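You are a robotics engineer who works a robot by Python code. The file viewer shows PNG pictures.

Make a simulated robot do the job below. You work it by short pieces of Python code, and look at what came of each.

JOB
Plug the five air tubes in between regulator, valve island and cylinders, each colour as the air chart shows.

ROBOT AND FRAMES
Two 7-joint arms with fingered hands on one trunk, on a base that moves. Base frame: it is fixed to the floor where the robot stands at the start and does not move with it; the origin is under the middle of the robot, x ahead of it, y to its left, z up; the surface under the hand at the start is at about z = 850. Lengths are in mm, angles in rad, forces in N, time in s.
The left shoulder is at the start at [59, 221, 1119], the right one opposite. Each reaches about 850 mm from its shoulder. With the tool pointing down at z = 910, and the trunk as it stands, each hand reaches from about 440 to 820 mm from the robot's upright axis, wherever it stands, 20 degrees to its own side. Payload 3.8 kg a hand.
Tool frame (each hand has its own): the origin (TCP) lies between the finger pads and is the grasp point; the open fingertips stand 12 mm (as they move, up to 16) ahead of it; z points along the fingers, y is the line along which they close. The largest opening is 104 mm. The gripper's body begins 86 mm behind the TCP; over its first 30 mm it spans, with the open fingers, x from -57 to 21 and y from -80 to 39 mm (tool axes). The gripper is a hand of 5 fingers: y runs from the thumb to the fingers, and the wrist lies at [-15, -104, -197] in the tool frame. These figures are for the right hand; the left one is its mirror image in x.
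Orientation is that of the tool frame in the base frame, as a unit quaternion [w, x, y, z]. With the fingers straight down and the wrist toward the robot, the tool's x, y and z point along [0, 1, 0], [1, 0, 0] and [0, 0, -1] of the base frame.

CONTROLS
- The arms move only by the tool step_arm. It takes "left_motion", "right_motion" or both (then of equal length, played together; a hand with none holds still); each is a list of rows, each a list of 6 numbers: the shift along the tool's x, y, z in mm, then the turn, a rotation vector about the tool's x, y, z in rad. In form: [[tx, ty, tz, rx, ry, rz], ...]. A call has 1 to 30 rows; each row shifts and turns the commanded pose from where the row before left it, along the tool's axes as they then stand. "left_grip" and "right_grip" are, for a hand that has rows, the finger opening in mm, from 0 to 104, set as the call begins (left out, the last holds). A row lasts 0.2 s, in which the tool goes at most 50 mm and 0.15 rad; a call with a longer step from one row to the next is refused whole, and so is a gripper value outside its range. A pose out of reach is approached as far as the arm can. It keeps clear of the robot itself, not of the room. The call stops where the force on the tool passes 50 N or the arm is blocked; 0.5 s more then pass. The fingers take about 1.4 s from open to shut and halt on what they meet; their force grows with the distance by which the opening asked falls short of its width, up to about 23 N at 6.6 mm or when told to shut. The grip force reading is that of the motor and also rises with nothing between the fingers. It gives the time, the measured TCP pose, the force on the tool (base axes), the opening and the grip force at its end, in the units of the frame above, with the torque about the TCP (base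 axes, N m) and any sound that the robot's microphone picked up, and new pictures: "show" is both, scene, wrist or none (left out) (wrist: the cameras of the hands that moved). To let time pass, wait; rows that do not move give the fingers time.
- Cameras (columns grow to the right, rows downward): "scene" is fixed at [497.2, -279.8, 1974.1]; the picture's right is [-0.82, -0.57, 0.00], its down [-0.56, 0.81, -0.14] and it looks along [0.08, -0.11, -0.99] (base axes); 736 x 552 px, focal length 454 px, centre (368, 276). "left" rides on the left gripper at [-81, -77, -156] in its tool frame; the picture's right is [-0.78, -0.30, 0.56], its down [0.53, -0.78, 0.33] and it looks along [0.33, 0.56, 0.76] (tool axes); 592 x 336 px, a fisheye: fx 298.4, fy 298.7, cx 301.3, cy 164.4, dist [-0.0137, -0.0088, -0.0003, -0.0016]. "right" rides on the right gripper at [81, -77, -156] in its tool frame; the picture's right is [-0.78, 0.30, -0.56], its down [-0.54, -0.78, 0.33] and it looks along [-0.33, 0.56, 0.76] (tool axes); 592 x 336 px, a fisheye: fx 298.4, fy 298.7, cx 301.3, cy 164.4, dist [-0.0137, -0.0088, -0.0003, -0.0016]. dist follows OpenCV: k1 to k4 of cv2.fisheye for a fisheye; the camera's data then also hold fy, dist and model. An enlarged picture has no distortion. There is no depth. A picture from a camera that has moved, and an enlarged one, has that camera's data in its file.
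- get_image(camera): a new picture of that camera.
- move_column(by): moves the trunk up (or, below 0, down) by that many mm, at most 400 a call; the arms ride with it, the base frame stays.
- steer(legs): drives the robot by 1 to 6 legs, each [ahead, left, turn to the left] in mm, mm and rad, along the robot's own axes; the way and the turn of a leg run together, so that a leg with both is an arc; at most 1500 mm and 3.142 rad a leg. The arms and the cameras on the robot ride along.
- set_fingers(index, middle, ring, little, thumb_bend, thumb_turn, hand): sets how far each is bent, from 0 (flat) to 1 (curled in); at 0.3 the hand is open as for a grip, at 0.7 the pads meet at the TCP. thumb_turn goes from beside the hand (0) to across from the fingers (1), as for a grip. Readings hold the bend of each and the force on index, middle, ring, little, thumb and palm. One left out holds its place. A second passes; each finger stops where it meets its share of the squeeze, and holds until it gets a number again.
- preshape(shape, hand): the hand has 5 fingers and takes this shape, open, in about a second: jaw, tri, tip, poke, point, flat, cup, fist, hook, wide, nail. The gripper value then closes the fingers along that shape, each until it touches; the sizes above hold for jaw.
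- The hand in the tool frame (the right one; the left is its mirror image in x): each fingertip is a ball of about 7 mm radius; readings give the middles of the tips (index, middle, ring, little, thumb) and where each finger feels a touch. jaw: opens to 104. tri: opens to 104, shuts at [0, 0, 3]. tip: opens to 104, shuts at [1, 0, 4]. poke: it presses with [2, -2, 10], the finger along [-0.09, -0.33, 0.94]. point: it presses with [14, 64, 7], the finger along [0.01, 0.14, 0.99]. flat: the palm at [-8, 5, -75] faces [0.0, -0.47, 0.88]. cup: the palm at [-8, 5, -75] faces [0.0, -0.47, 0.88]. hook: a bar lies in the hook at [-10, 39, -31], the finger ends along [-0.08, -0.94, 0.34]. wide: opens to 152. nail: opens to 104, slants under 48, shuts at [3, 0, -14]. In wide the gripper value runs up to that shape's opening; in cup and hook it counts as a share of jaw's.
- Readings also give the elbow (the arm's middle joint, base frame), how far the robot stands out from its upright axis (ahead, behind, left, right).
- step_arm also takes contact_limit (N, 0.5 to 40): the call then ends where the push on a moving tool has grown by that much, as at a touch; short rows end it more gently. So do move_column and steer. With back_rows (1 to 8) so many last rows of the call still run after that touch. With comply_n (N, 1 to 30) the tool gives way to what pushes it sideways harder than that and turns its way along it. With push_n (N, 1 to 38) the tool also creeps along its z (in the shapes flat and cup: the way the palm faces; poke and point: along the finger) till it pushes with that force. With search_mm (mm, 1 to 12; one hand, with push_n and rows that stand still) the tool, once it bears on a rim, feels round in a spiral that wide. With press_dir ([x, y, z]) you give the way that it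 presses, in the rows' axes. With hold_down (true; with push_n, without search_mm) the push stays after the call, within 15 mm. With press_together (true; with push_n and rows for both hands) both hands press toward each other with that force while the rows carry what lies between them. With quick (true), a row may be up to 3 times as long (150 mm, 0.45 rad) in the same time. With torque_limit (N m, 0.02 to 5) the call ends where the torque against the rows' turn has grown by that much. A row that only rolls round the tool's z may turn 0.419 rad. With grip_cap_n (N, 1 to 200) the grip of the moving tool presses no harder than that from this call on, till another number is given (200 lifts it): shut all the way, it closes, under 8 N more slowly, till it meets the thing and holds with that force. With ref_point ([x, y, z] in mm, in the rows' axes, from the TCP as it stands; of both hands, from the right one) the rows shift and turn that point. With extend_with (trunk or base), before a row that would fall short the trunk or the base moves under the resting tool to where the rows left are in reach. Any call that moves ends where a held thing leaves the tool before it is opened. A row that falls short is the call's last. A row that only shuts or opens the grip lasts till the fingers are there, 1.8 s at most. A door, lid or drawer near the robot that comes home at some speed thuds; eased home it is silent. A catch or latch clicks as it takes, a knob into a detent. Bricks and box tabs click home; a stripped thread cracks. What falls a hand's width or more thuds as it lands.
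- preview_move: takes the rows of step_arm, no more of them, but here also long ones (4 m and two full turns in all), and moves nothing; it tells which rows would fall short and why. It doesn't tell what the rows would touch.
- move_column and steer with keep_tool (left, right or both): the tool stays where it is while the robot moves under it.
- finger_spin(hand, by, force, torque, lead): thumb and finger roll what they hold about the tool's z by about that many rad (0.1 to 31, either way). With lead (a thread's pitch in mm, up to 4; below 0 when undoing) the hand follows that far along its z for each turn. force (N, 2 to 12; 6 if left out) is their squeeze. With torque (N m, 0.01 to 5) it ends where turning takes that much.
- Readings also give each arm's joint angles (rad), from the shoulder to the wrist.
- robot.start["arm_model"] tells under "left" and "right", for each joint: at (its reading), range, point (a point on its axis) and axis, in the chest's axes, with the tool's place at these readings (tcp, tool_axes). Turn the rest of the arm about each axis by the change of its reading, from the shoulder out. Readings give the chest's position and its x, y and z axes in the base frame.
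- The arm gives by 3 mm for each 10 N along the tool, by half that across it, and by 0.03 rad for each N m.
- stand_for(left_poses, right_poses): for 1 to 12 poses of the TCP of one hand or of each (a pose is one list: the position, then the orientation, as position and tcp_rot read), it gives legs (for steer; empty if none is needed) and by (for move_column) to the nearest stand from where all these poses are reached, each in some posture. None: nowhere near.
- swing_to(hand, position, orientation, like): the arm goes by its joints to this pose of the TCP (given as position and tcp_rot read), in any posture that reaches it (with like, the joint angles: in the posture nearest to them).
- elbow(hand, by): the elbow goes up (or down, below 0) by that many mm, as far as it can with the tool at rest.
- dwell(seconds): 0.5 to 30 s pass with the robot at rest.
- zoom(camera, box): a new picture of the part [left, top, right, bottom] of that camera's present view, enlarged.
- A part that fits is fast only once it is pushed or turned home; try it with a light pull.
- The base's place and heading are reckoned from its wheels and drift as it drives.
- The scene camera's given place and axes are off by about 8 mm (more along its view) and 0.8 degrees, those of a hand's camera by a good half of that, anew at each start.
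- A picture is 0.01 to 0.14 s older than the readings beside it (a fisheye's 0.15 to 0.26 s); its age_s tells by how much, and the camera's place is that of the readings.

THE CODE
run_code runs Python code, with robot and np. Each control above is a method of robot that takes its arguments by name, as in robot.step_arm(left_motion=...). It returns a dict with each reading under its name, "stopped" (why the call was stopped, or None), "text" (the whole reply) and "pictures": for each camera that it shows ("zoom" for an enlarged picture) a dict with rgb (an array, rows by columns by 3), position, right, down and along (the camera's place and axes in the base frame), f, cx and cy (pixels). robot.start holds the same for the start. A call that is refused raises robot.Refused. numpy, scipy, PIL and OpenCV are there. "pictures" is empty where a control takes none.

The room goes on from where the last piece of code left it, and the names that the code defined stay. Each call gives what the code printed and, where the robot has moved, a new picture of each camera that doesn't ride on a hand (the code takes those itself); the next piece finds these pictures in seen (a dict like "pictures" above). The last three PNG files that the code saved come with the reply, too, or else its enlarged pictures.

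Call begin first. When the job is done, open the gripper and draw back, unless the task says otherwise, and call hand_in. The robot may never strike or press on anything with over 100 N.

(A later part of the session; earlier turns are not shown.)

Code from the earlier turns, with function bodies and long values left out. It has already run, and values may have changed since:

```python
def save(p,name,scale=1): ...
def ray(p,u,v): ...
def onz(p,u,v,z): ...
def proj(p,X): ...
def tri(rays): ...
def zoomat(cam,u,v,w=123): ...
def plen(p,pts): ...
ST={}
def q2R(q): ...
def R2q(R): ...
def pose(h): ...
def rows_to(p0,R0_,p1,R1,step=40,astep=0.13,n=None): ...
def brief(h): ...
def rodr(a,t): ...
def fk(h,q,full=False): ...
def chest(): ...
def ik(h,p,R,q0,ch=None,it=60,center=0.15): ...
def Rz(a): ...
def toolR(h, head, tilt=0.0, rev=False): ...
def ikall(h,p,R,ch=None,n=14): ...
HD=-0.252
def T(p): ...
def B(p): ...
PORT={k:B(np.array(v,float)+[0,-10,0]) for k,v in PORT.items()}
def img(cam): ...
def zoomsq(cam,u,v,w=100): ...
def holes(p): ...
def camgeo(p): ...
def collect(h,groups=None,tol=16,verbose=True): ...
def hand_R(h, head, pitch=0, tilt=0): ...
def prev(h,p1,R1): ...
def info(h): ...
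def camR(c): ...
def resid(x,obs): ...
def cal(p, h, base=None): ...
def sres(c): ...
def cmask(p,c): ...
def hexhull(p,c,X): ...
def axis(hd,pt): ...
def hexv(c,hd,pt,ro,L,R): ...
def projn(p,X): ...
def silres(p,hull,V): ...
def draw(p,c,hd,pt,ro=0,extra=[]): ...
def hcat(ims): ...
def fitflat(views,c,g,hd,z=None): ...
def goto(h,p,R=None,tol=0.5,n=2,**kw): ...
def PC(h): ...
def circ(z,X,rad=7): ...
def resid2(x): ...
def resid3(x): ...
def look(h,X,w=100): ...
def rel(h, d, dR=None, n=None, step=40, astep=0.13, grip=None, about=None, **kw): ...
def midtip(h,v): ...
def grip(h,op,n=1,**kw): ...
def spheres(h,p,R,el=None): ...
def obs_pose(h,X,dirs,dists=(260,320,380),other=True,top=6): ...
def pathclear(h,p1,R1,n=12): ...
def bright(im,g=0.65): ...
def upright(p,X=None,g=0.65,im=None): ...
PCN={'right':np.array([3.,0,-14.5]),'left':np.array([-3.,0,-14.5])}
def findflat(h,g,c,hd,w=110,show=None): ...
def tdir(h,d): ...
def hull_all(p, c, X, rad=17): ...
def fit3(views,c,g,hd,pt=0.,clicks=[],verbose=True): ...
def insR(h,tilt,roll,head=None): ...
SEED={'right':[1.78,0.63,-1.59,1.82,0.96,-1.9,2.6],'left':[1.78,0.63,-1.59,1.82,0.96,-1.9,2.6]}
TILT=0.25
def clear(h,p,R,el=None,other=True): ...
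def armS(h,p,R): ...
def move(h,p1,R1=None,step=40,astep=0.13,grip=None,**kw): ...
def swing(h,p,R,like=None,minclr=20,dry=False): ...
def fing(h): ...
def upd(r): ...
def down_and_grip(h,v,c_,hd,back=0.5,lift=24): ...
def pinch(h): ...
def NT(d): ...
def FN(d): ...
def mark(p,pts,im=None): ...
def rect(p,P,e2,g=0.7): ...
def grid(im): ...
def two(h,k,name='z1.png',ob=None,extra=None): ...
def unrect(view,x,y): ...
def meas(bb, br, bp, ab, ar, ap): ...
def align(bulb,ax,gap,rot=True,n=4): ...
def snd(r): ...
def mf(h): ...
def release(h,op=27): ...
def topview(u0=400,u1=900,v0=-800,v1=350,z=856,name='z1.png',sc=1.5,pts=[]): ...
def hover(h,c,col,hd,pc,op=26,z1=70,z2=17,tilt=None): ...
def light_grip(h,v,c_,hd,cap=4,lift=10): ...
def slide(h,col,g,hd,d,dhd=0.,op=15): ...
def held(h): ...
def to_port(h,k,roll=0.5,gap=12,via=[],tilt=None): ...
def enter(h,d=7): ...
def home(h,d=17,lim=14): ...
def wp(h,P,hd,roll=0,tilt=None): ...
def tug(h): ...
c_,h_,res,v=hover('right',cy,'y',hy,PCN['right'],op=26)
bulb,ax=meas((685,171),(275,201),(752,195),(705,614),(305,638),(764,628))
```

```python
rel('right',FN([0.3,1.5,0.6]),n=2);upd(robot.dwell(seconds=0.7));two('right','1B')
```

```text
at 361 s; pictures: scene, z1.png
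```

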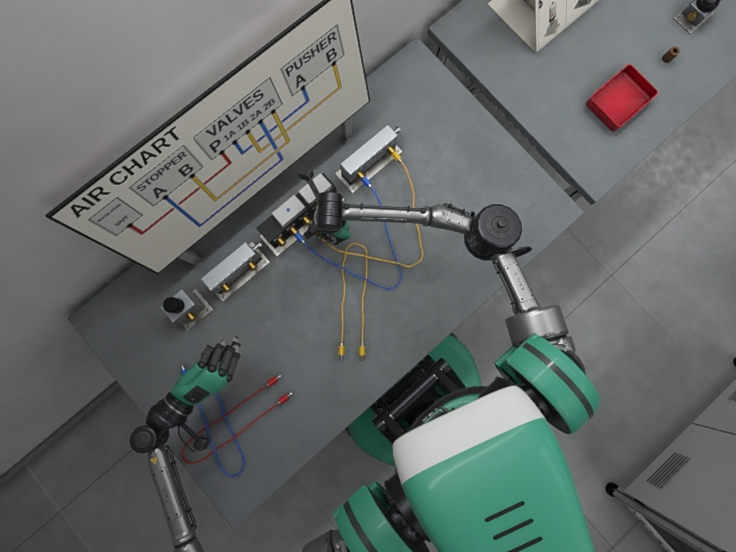

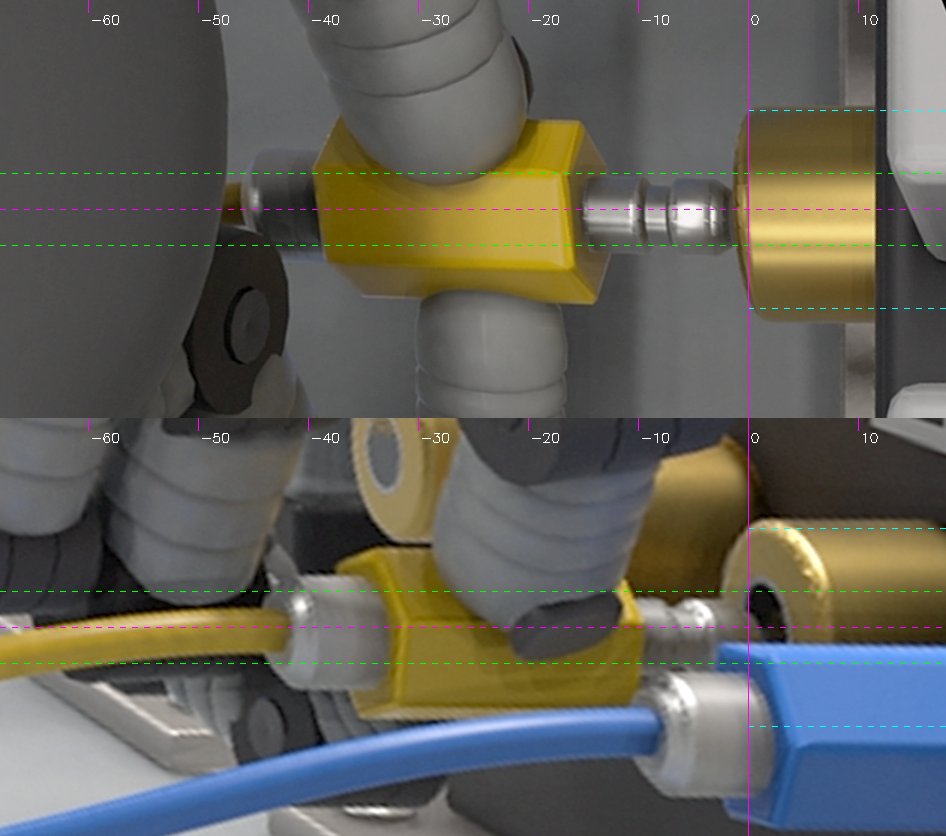

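```python
f=None
r=rel('right',FN([1.0,0,0.7]),n=1)
f=enter('right',4.5);two('right','1B','z1.png')
if np.linalg.norm(f)<3.5:
    ok=home('right',lim=17);two('right','1B','z2.png')
```

```text
force [-1.39 -0.19 -0.8 ] pos [-22.68  -0.21   1.82]
SOUND ['heard: snap']
force [-11.68  -0.17  -2.38] pos [-7.97 -1.97  1.32]
right op 6.9 gf 22.5 ff [20.9, 0.1, 0.0, 0.0, 20.1, 0.1] tips [3.5, 10.3, -12.6] [0.6, -13.4, -15.3] F [-12.12  -0.64  -2.9 ]
at 368 s; pictures: scene, z1.png, z2.png
```

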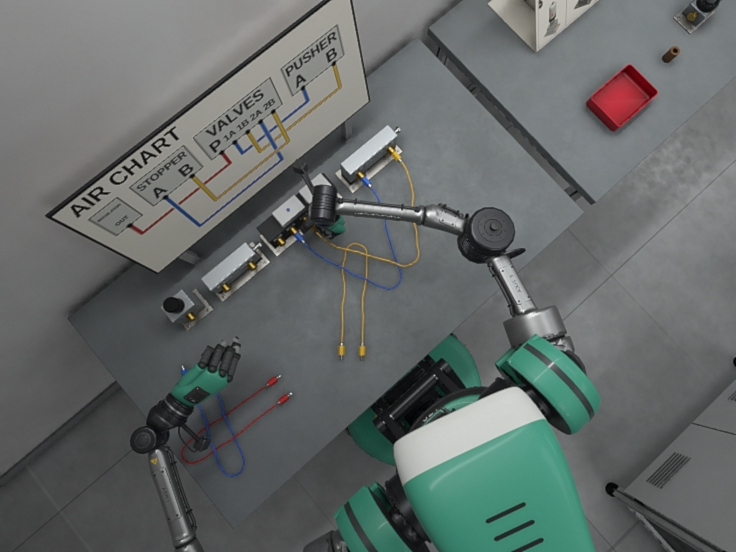

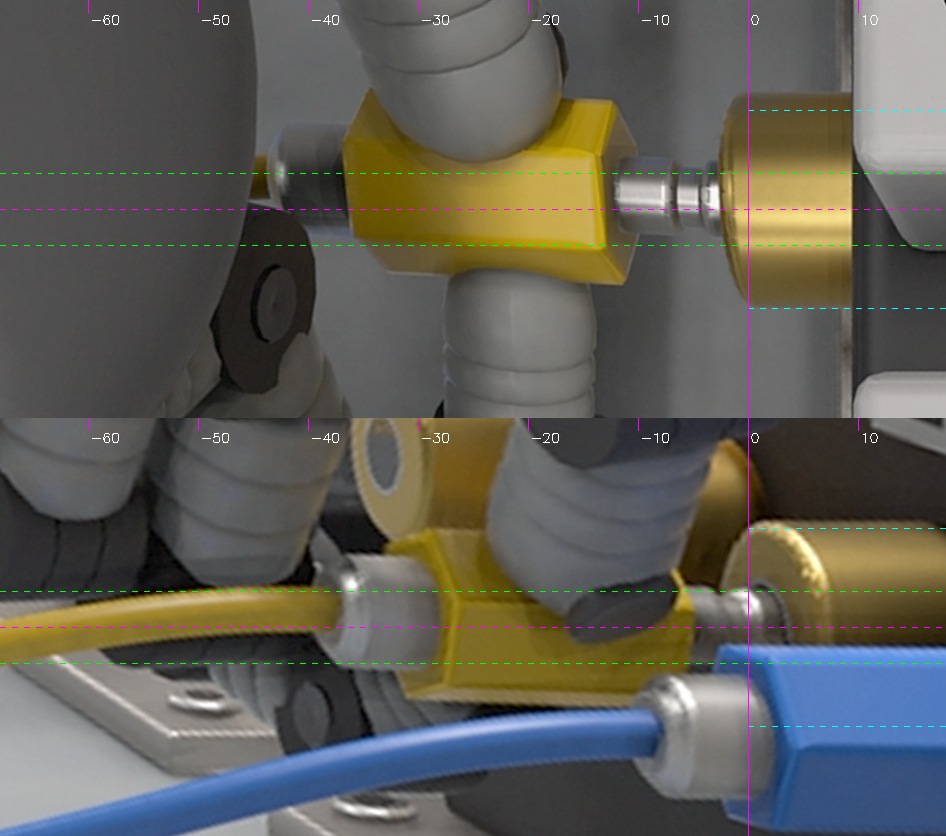

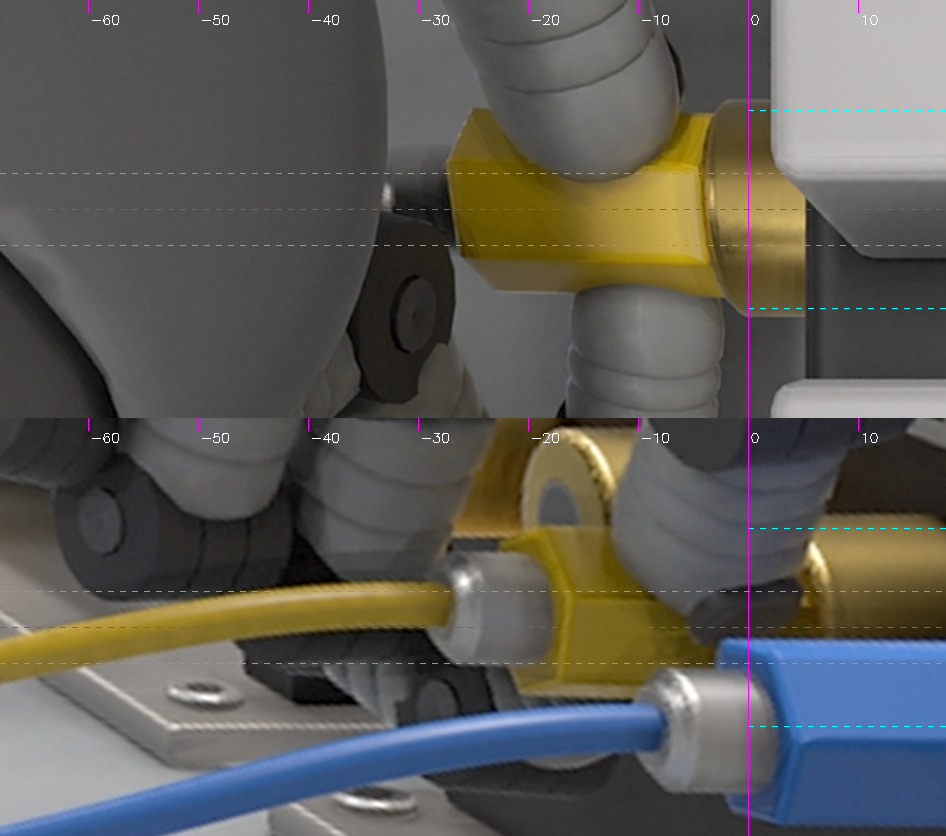

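```python
f=tug('right')
release('right')
move('right',B([700,-560,1030]),hand_R('right',-0.2,0.1));info('right')
pl,Rl=pose('left');move('left',pl+B([-20,260,60]),Rl);info('left')
topview(400,900,-560,350,sc=1.7)
```

```text
force [-11.44  -0.58  -2.6 ] pos [-7.97 -1.97  1.32]
force [-6.72 -0.13 -1.56] pos [-8.15  0.77  0.12]
force [ 0.3  -0.45 -4.11] pos [-10.97  -1.08   1.32]
force [ 1.88 -0.42 -2.25] pos [-11.27  -1.09   1.19]
force [ 5.58  0.6  -2.94] pos [-10.23  -1.02   1.81]
right op 28.1 gf 0.0 ff [0.0, 0.0, 0.0, 0.1, 0.0, 0.1] tips [2.1, 20.4, -14.5] [2.5, -21.0, -15.3] F [0.39 0.1  0.  ]
right T [ 798.58 -254.11  941.6 ] F [ 0.27 -0.65  0.3 ] op 27.0 gf 0.0 q [ 1.68  0.62 -1.35  1.49  1.47 -1.68  2.63] el [ 528.2  -521.05 1106.2 ] 
right T [ 698.65 -561.43 1032.3 ] F [ 0.66 -0.55 -0.2 ] op 27.0 gf 0.2 q [ 1.76  1.66 -1.27  2.09  1.28 -1.23  0.68] el [ 278.55 -669.18 1126.3 ] 
left T [ 710.71  326.62 1081.2 ] F [0.  0.  0.4] op 20.3 gf 0.0 q [ 1.62  1.15 -1.19  0.55 -0.3   2.02  0.93] el [ 411.19  320.45 1110.5 ]
at 385 s; pictures: scene, z1.png
```

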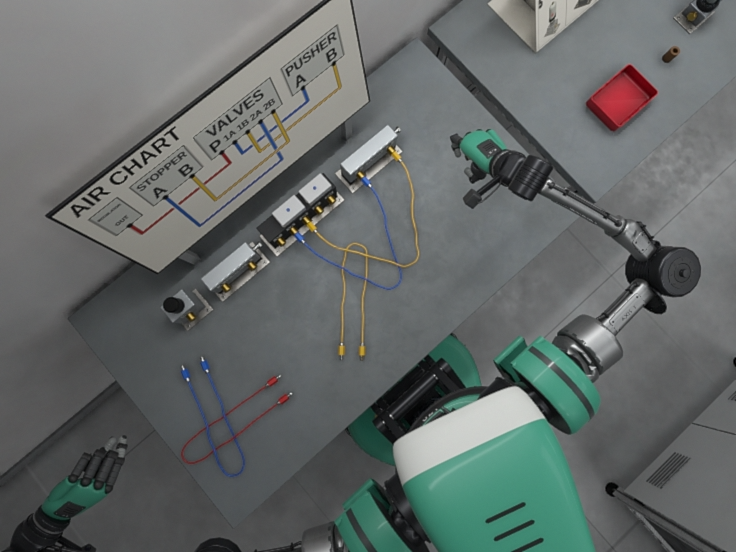

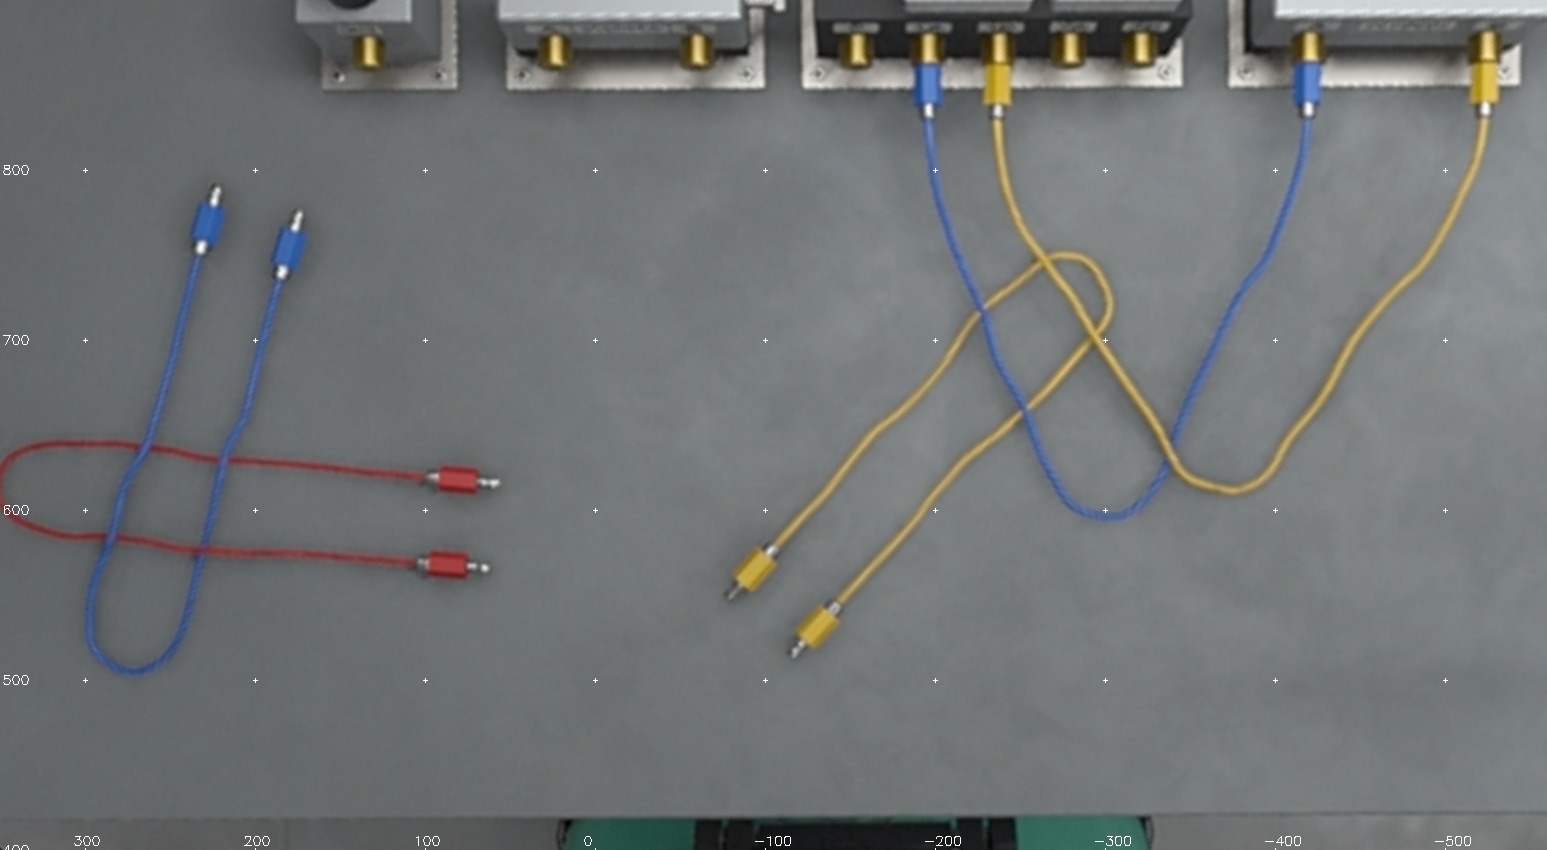

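```python
def marg(h,P,hd,tilt=TILT,roll=0,seed=None):
    R=insR(h,tilt,roll,HD+hd);q,e,mg,el=ik(h,B(P)-R@PCN[h],R,SEED[h] if seed is None else seed,it=40);return mg if e<2 else -e/100
for hd in(-0.2,0,0.2):
  for u in(660,720,780):
    print(hd,u,' | '.join('%d L%5.2f R%5.2f'%(v,marg('left',[u,v,860],hd,0.15),marg('right',[u,v,860],hd,0.15)) for v in(-40,-90,-140)))
for k in('SB','P'):
    t=T(PORT[k]);print(k,[(ti,ro,round(marg('right',t-[12,0,0],0,ti,ro),2),round(marg('right',t-[50,0,0],0,ti,ro),2)) for ti in(0.15,0.3) for ro in(0.5,0.8)])
print('b2',marg('left',[753,179,860],-0.3),'b1',marg('left',[768,226,860],-0.3))
```

```text
-0.2 660 -40 L 0.10 R-0.37 | -90 L 0.04 R-0.54 | -140 L 0.01 R-0.53
-0.2 720 -40 L 0.16 R-1.27 | -90 L 0.17 R 0.04 | -140 L 0.17 R-0.10
-0.2 780 -40 L 0.20 R-1.20 | -90 L 0.19 R-2.00 | -140 L 0.18 R 0.05
0 660 -40 L-0.19 R-0.05 | -90 L-0.35 R-0.29 | -140 L-0.39 R-0.40
0 720 -40 L 0.12 R-0.39 | -90 L 0.09 R 0.09 | -140 L 0.08 R 0.08
0 780 -40 L 0.16 R-2.69 | -90 L 0.15 R 0.02 | -140 L 0.13 R 0.11
0.2 660 -40 L-0.68 R 0.09 | -90 L-0.71 R 0.03 | -140 L-0.58 R 0.00
0.2 720 -40 L-0.06 R 0.05 | -90 L-0.13 R 0.13 | -140 L-0.11 R 0.16
0.2 780 -40 L 0.13 R-1.15 | -90 L 0.11 R 0.15 | -140 L 0.08 R 0.17
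SB [(0.15, 0.5, np.float64(0.18), np.float64(0.32)), (0.15, 0.8, np.float64(0.43), np.float64(0.3)), (0.3, 0.5, np.float64(0.27), np.float64(0.17)), (0.3, 0.8, np.float64(0.27), np.float64(0.17))]
P [(0.15, 0.5, np.float64(0.37), np.float64(0.31)), (0.15, 0.8, np.float64(0.47), np.float64(0.35)), (0.3, 0.5, np.float64(0.29), np.float64(0.18)), (0.3, 0.8, np.float64(0.31), np.float64(0.21))]
b2 0.413958205411596 b1 0.5148356720466092
at 385 s; pictures: none, as the robot has not moved
```

```python
cb,hb,res,vs=findflat('scene',B([753,179,857]),'b',HD-0.3,70)
R=toolR('left',hb,TILT);p=cb-R@PCN['left']+B([-30,0,150])
r=swing('left',p,R,like=[1.7,0.9,-1.6,1.7,1.0,-1.7,2.0],dry=True)
r=swing('left',B([700,200,1060]),hand_R('left',0,0.2),like=[1.7,1.5,-1.4,2.0,1.2,-1.2,0.7],dry=True)
```

```text
scene plug [752.43 179.67 857.  ] hd -0.315 roll -0.31 res 0.18
ik [ 1.91  1.2  -1.57  2.07  1.01 -1.8   2.08] err 0.0 mg 0.21 el [ 395.85  327.34 1139.88] clear [185. 164. 119.  81.  50.  24.   5.  -8. -13.  -8.   7.  35.  18.  23.  85.]
not moved
ik [ 1.68  1.62 -1.14  2.16  1.33 -1.15  0.59] err 0.0 mg 0.36 el [ 279.87  356.96 1129.08] clear [185. 179. 147. 123. 105.  92.  83.  76.  71.  71.  79.  95. 118. 107. 111.]
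not moved
at 385 s; pictures: 720_zoom.png
```

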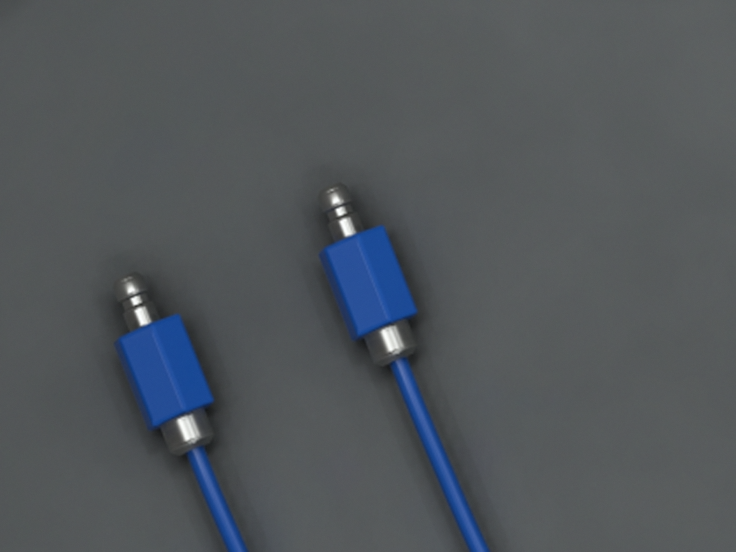

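```python
r=swing('left',B([700,200,1060]),hand_R('left',0,0.2),like=[1.7,1.5,-1.4,2.0,1.2,-1.2,0.7])
upd(robot.preshape(shape='nail',hand='left'));grip('left',26)
c_,h_,res,v=hover('left',cb,'b',hb,PCN['left'],op=26)
save(hcat([bright(v['ov']),v['full']]),'z1.png')
```

```text
ik [ 1.68  1.62 -1.14  2.16  1.33 -1.15  0.59] err 0.0 mg 0.36 el [ 279.87  356.96 1129.08] clear [185. 179. 147. 123. 105.  92.  83.  76.  71.  71.  79.  95. 118. 107. 111.]
left T [ 699.98  199.85 1060.2 ] F [ 0.48  0.12 -0.4 ] op 20.3 gf 0.3 q [ 1.65  1.61 -1.09  2.15  1.34 -1.16  0.59] el [ 281.26  358.66 1122.8 ] 
left T [751.72 178.57 858.6 ] F [ 0.3  -1.16  0.  ] op 26.0 gf 0.1 q [ 1.33  1.11 -1.29  1.96  0.69 -1.66  2.12] el [ 410.88  319.23 1060.2 ] 
left plug [754.52 178.62 857.  ] hd -0.313 roll -0.04 res 0.32
mid-plug [-4.19 -0.38 13.97] dhd 0.001
at 396 s; pictures: scene, z1.png
```

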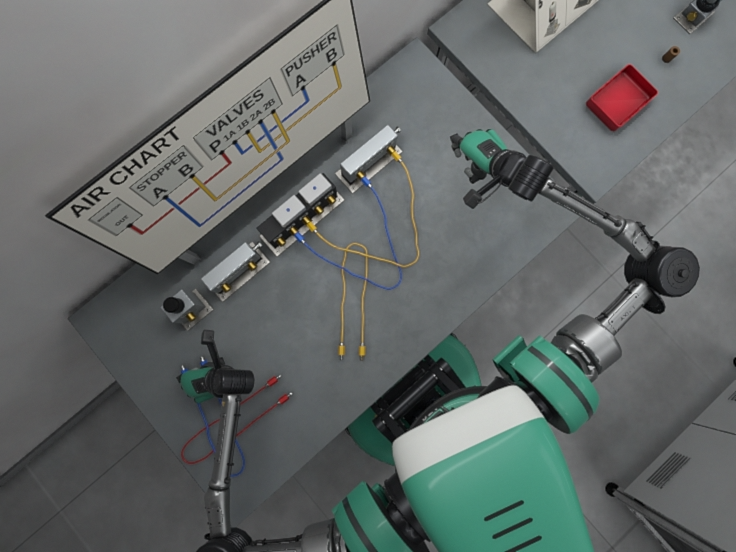

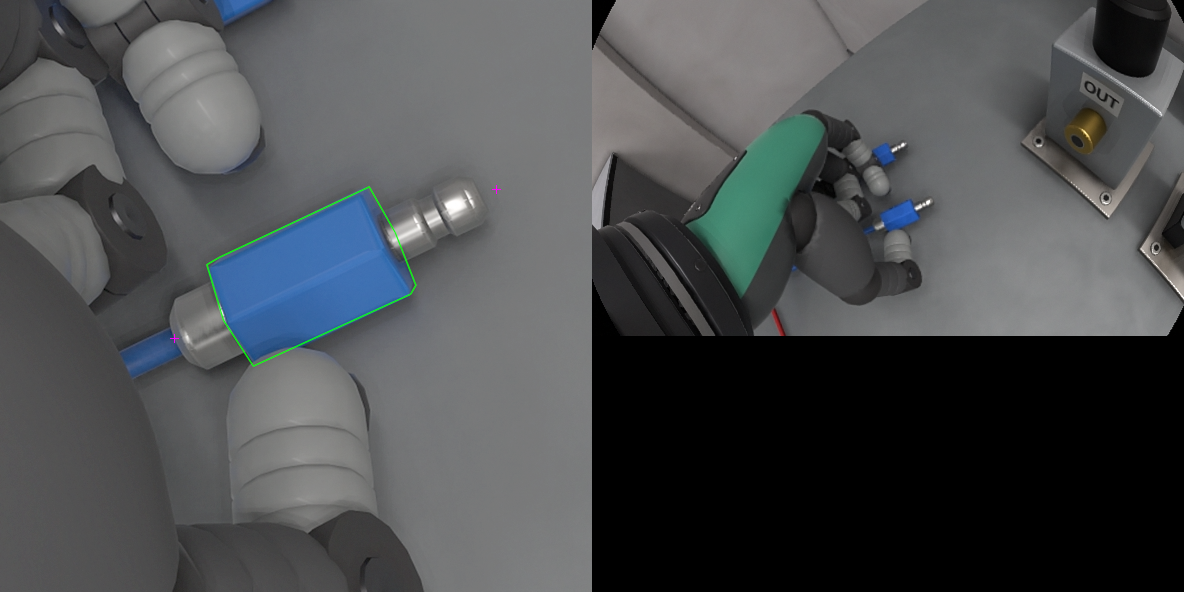

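```python
b0=down_and_grip('left',v,c_,h_,back=1.5)
def carry(h,wps,step=12):
    for P_,R_ in wps:
        r=move(h,P_,R_,step=step,astep=0.08)
        if r['stopped'] or not held(h):fing(h);return False
    upd(robot.dwell(seconds=0.5));info(h);return True
if held('left'): carry('left',[wp('left',[750,165,915],-0.4),wp('left',[735,10,920],-0.6)])
topview(420,900,-300,370,sc=1.8)
```

```text
STOPPED stopped in row 9 (left hand): the force on the tool changed by as much as was asked; the commanded pose now lies on the row's line, as far along as the tool got
left op 26.2 gf 0.0 ff [0.0, 0.0, 0.1, 0.0, 0.9, 0.1] tips [-1.5, 20.2, -13.7] [-2.0, -21.3, -14.6] F [-0.24 -0.68  0.8 ]
 touch [None, None, None, None, [2.2, -22.9, -7.3]] z 844.0
left op 12.5 gf 5.2 ff [4.7, 0.1, 0.0, 0.0, 4.4, 0.1] tips [-3.1, 11.7, -14.1] [-3.0, -15.2, -15.6] F [ 0.78 -1.04  2.3 ]
left op 8.1 gf 10.6 ff [9.6, 0.1, 0.0, 0.0, 10.0, 0.1] tips [-3.9, 9.9, -14.5] [-2.1, -13.7, -15.1] F [ 0.05  0.22 -1.  ]
 touch [[-3.4, 6.3, -14.6], None, None, None, [-2.3, -7.8, -14.1]]
left T [733.84   9.79 907.  ] F [-0.29 -0.49 -1.4 ] op 8.1 gf 10.9 q [ 1.43  0.79 -1.29  2.07  0.71 -1.88  2.12] el [ 485.34  254.24 1048.  ]
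at 410 s; pictures: scene, z1.png
```

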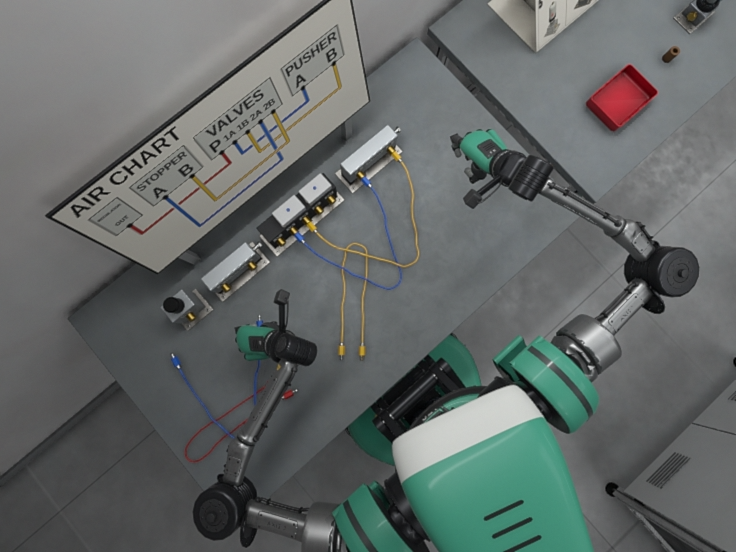

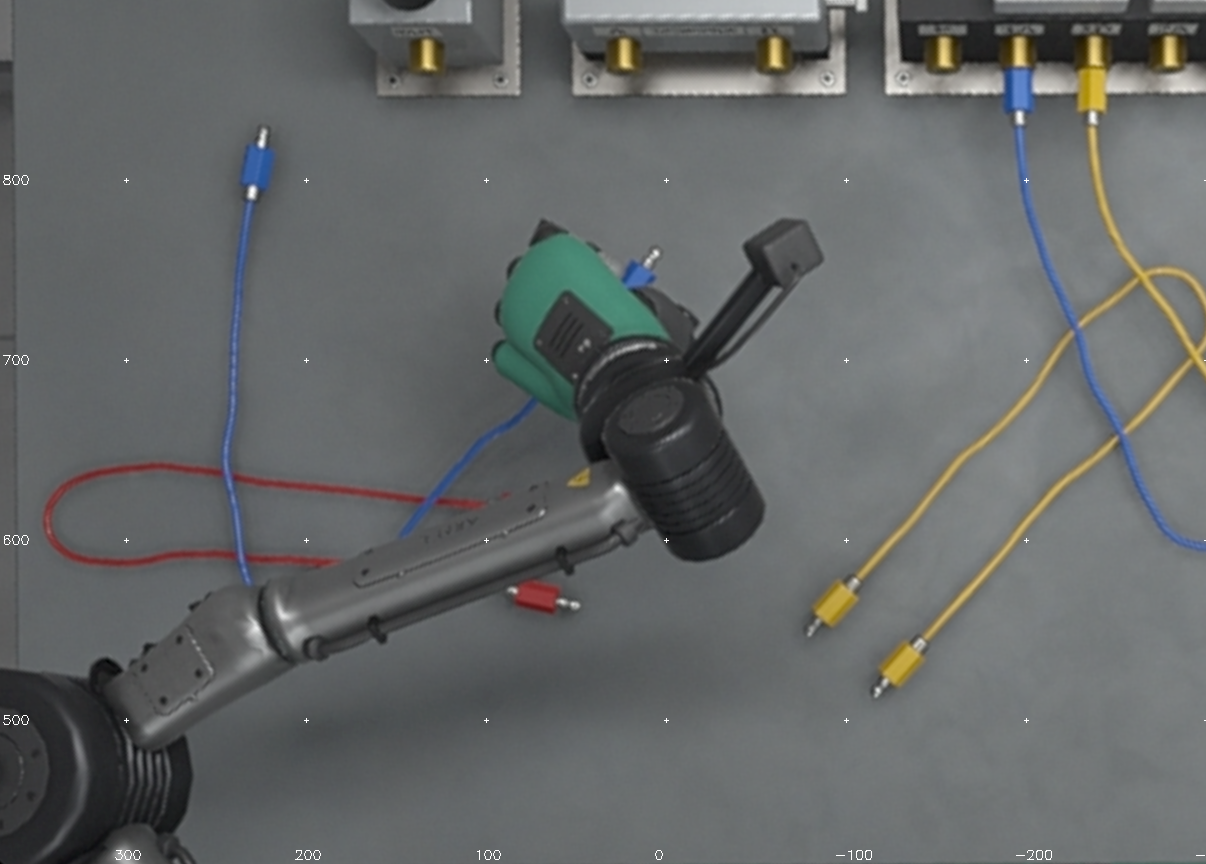

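```python
ok=carry('left',[wp('left',[690,-90,910],-0.8),wp('left',[680,-160,905],-0.7),wp('left',[730,-150,895],-0.2,tilt=0.2),wp('left',[765,-120,880],0.15,tilt=0.2)])
topview(420,900,-300,370,sc=1.8)
b=look('left',pinch('left'),120);save(hcat([bright(b['rgb']),b['full']]),'z2.png')
```

```text
left T [ 763.85 -119.62  865.  ] F [ 1.35  0.76 -0.3 ] op 7.7 gf 10.3 q [ 1.74  0.04 -1.74  1.2   1.26 -1.98  2.88] el [ 567.94   51.33 1106.  ]
at 418 s; pictures: scene, z1.png, z2.png
```

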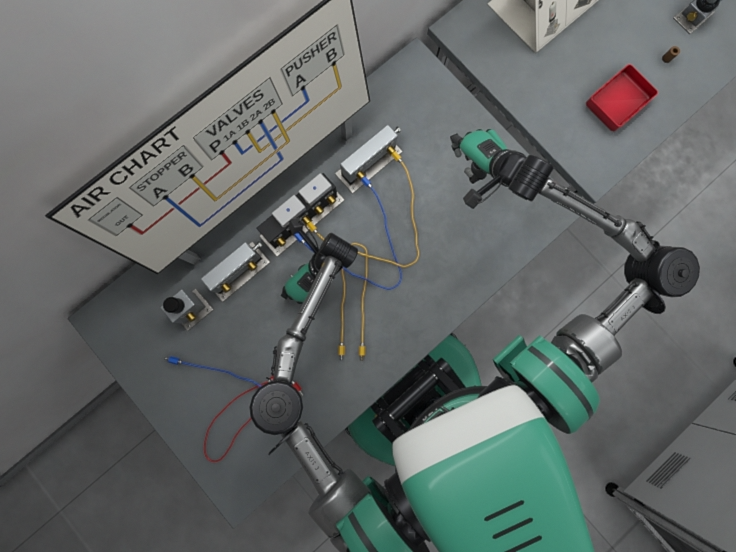

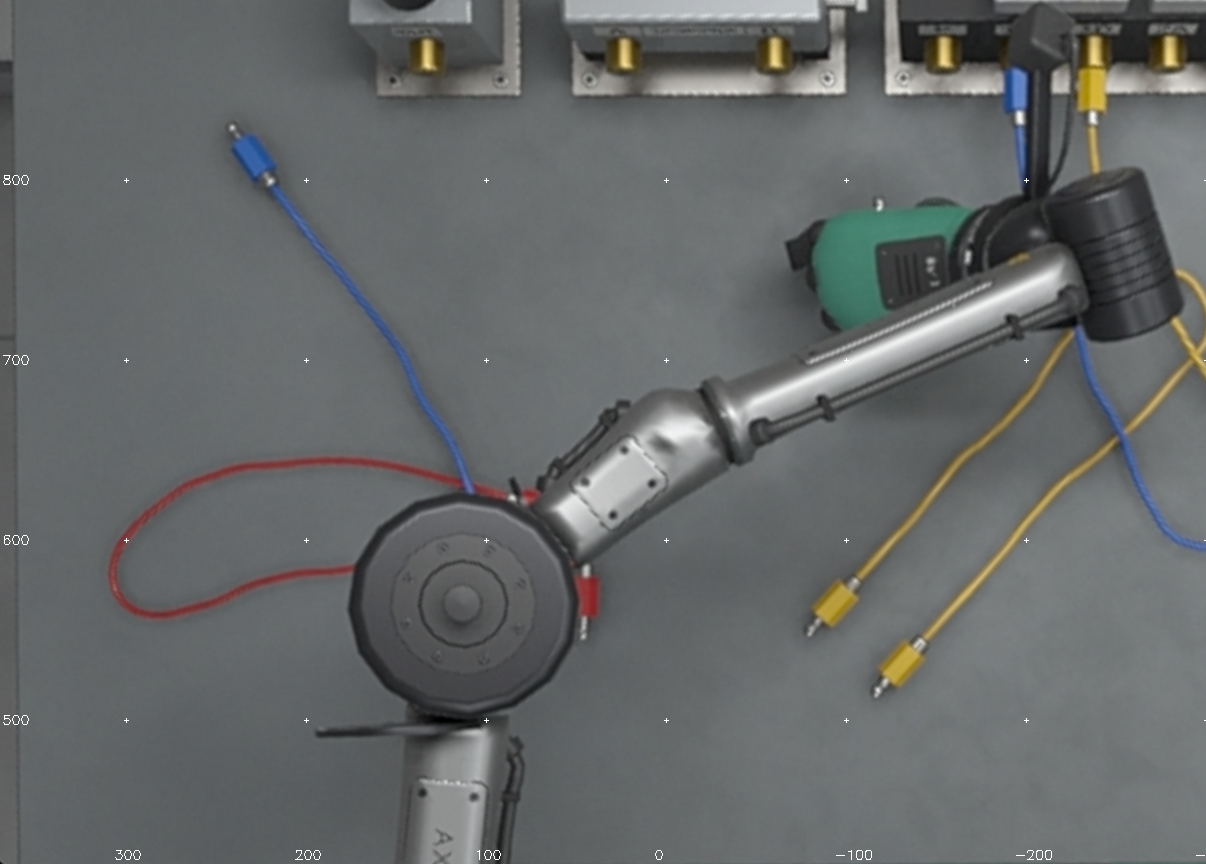

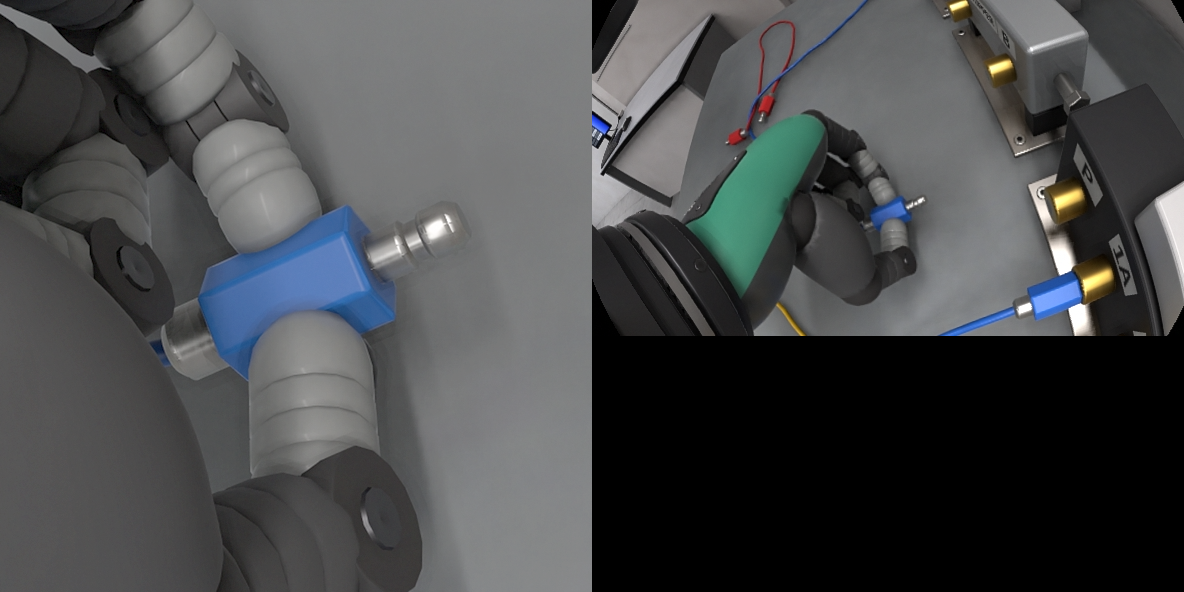

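```python
def putdown(h,op=26):
    z=pinch(h)[2]
    if z>872:rel(h,[0,0,870-z],n=3)
    r=rel(h,[0,0,-18],n=12,contact_limit=1.5)
    grip(h,op,grip_cap_n=200);upd(robot.dwell(seconds=0.5));rel(h,[0,0,14],n=4);rel(h,[0,0,50],n=2)
putdown('left')
move('left',B([720,-40,1000]),hand_R('left',0.6,0.2));move('left',B([700,290,1060]),hand_R('left',0.2,0.1));info('left')
topview(420,900,-300,370,sc=1.8)
```

```text
STOPPED stopped in row 9 (left hand): the force on the tool changed by as much as was asked; the commanded pose now lies on the row's line, as far along as the tool got
SHORT by 4.5 mm 0.01 rad chest axes: [[0.9557, -0.2353, -0.1768], [0.2392, 0.971, 0.0004], [0.1715, -0.0426, 0.9843]]
left T [ 697.82  292.85 1057.3 ] F [ 0.92  0.03 -0.1 ] op 26.2 gf 0.0 q [ 2.48  1.64 -1.9   1.95  1.33 -1.31  0.53] el [ 276.89  361.97 1113.8 ]
at 430 s; pictures: scene, z1.png
```

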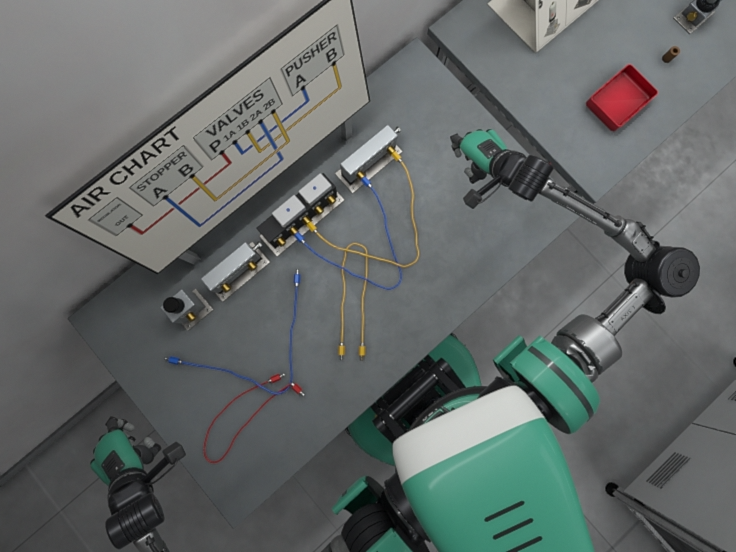

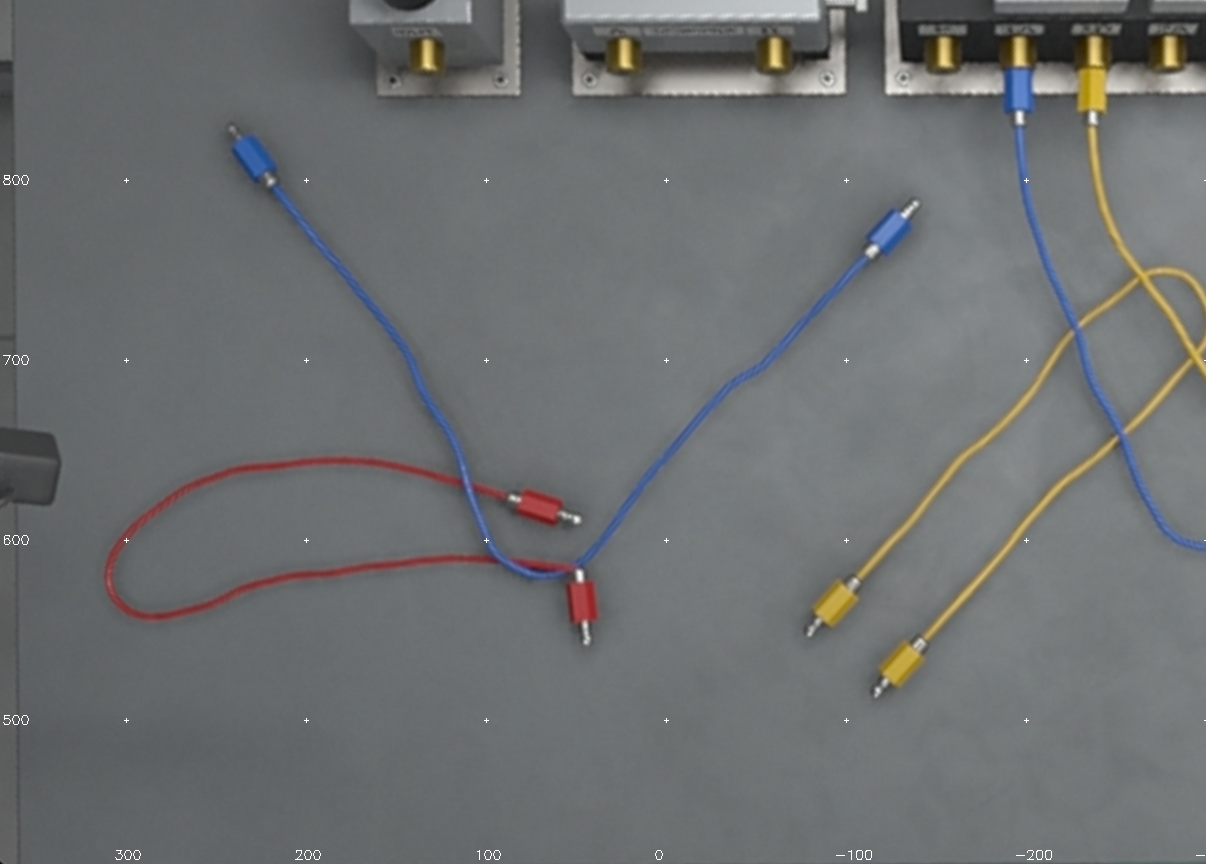

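```python
a=look('scene',B([585,55,857]),50)
move('left',B([690,130,980]),hand_R('left',-0.3,0.0));upd(robot.dwell(seconds=0.5));info('left')
b=look('left',B([585,55,857]),110)
save(hcat([bright(a['rgb']),bright(b['rgb']),b['full']]),'z1.png')
```

```text
left T [688.18 129.38 982.5 ] F [ 0.41  0.42 -0.1 ] op 26.2 gf 0.1 q [ 2.28  1.48 -1.93  2.15  1.46 -1.09  0.41] el [ 321.49  352.39 1135.8 ]
at 432 s; pictures: scene, z1.png
```

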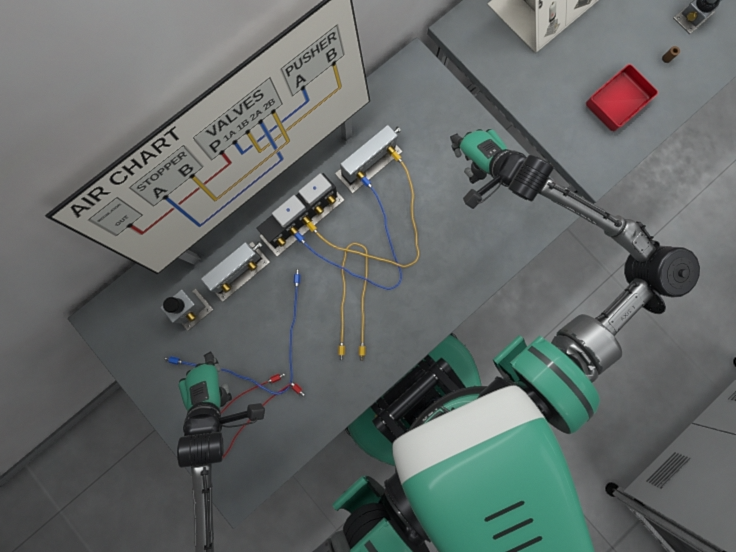

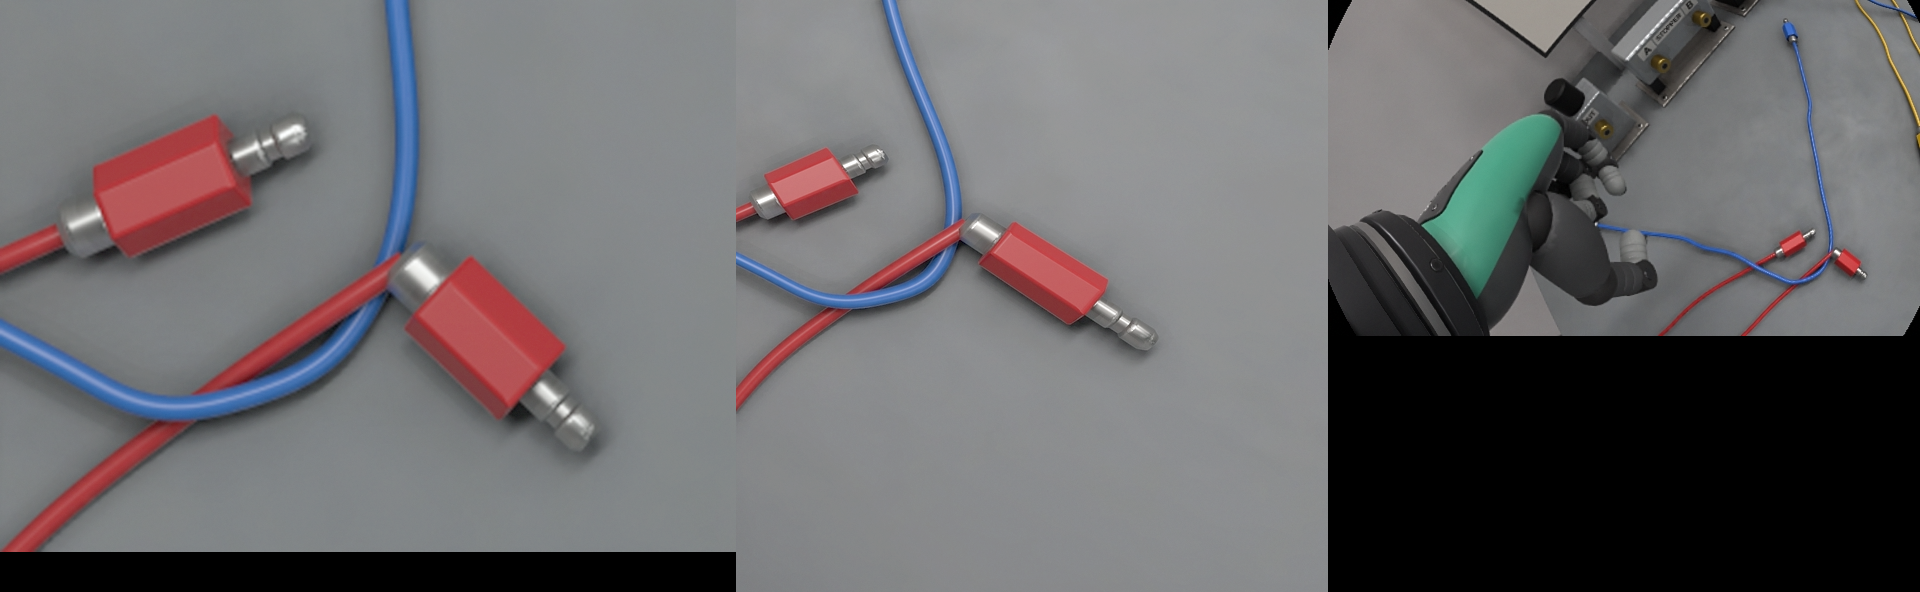

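```python
cr,hr,res,vs=findflat('left',B([567,47,857]),'r',HD-3.07,100)
R=toolR('left',hr,0.2);q,e,mg,el=ik('left',cr-R@PCN['left'],R,ST['left_joint angles']);print(q,e,mg,T(el),clear('left',cr-R@PCN['left']+[0,0,70],R,el))
if e<2 and mg>0.1:
    c_,h_,res,v=hover('left',cr,'r',hr,PCN['left'],op=25,tilt=0.2)
    save(hcat([bright(v['ov']),v['full']]),'z1.png')
```

```text
left plug [567.36  45.8  857.  ] hd -3.030 roll -0.17 res 0.15
[ 1.4   1.38 -1.45  2.1   2.03 -1.1  -0.87] 2.2338721022807103e-13 0.4151755139795936 [ 347.57  347.33 1088.93] 37.093359518123066
left T [568.36  46.07 857.2 ] F [-0.27  0.24 -0.8 ] op 26.2 gf 0.0 q [ 2.    1.36 -2.07  2.1   2.15 -1.03 -0.92] el [ 353.68  344.47 1129.5 ] 
left plug [567.14  45.79 857.  ] hd -3.037 roll -0.19 res 0.40
mid-plug [ 2.28  0.52 15.23] dhd -0.007
at 436 s; pictures: scene, z1.png
```

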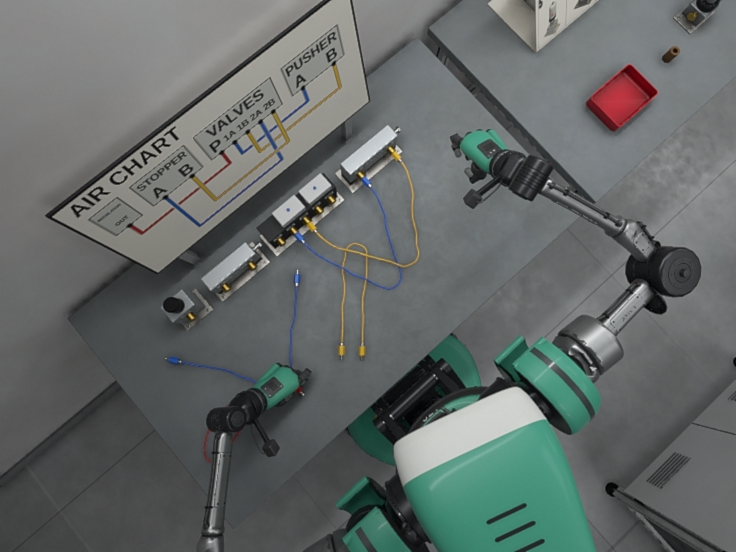

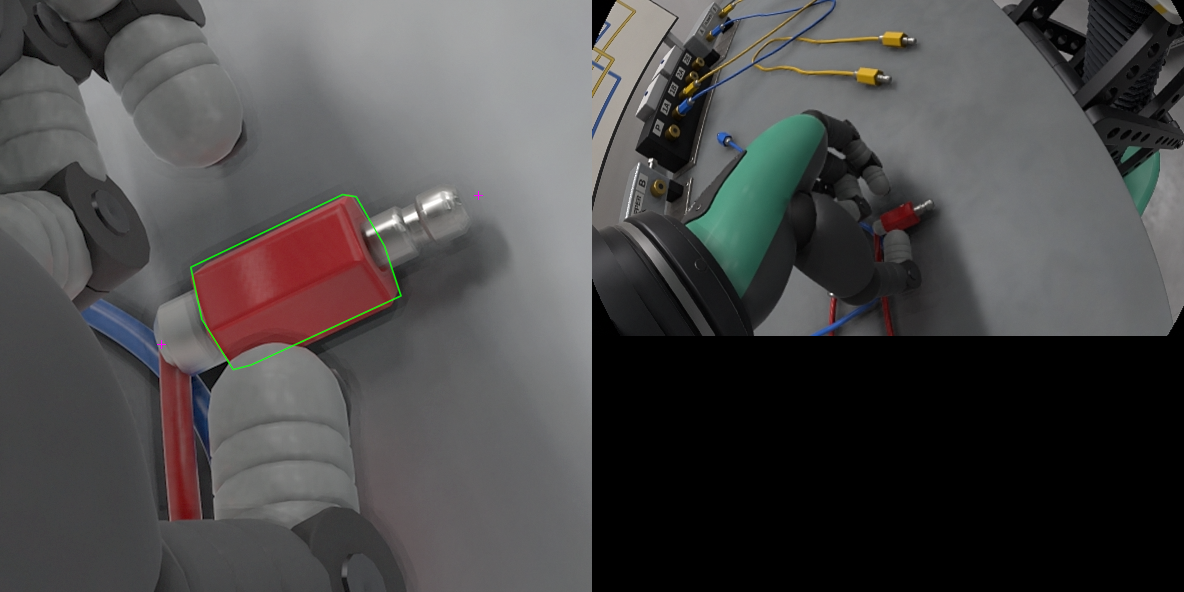

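```python
b0=down_and_grip('left',v,c_,h_,back=-1)
if held('left'):
    ok=carry('left',[wp('left',[575,35,888],-2.3),wp('left',[595,25,892],-1.5),wp('left',[650,20,895],-0.9),wp('left',[705,25,880],-0.6)])
    b=look('left',pinch('left'),140);save(hcat([bright(b['rgb']),b['full']]),'z2.png')
    if ok:
        putdown('left');move('left',B([700,290,1060]),hand_R('left',0.2,0.1));topview(420,900,-300,370,sc=1.8)
```

```text
STOPPED stopped in row 9 (left hand): the force on the tool changed by as much as was asked; the commanded pose now lies on the row's line, as far along as the tool got
left op 25.9 gf 0.2 ff [0.0, 0.0, 0.0, 0.0, 1.0, 0.0] tips [-1.7, 20.1, -14.4] [-2.6, -20.4, -15.5] F [-0.15  0.17  1.  ]
 touch [None, None, None, None, [2.1, -23.2, -6.8]] z 843.2
left op 12.2 gf 4.8 ff [7.5, 0.0, 0.0, 0.0, 6.8, 0.0] tips [-3.0, 11.9, -14.4] [-2.8, -14.6, -16.1] F [-0.9   0.28  3.6 ]
left op 8.9 gf 22.7 ff [19.3, 0.0, 0.0, 0.0, 19.1, 0.0] tips [-4.1, 9.7, -13.8] [-1.8, -13.1, -15.6] F [-0.22  0.05 -0.9 ]
 touch [[-3.2, 5.4, -14.6], None, None, None, [-1.7, -8.9, -14.6]]
SHORT by 7.9 mm 0.21 rad chest axes: [[0.9564, -0.2355, -0.1725], [0.2391, 0.971, 0.0], [0.1675, -0.0413, 0.985]]
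SHORT by 1.9 mm 0.04 rad chest axes: [[0.9556, -0.2354, -0.1772], [0.2392, 0.971, 0.0001], [0.172, -0.0424, 0.9842]]
left T [705.49  26.03 864.5 ] F [0.05 0.22 0.  ] op 7.4 gf 22.8 q [ 1.91  0.86 -1.95  2.17  0.88 -1.58  2.42] el [ 479.17  272.17 1142.9 ] 
STOPPED stopped in row 9 (left hand): the force on the tool changed by as much as was asked; the commanded pose now lies on the row's line, as far along as the tool got
at 464 s; pictures: scene, z2.png, z1.png
```

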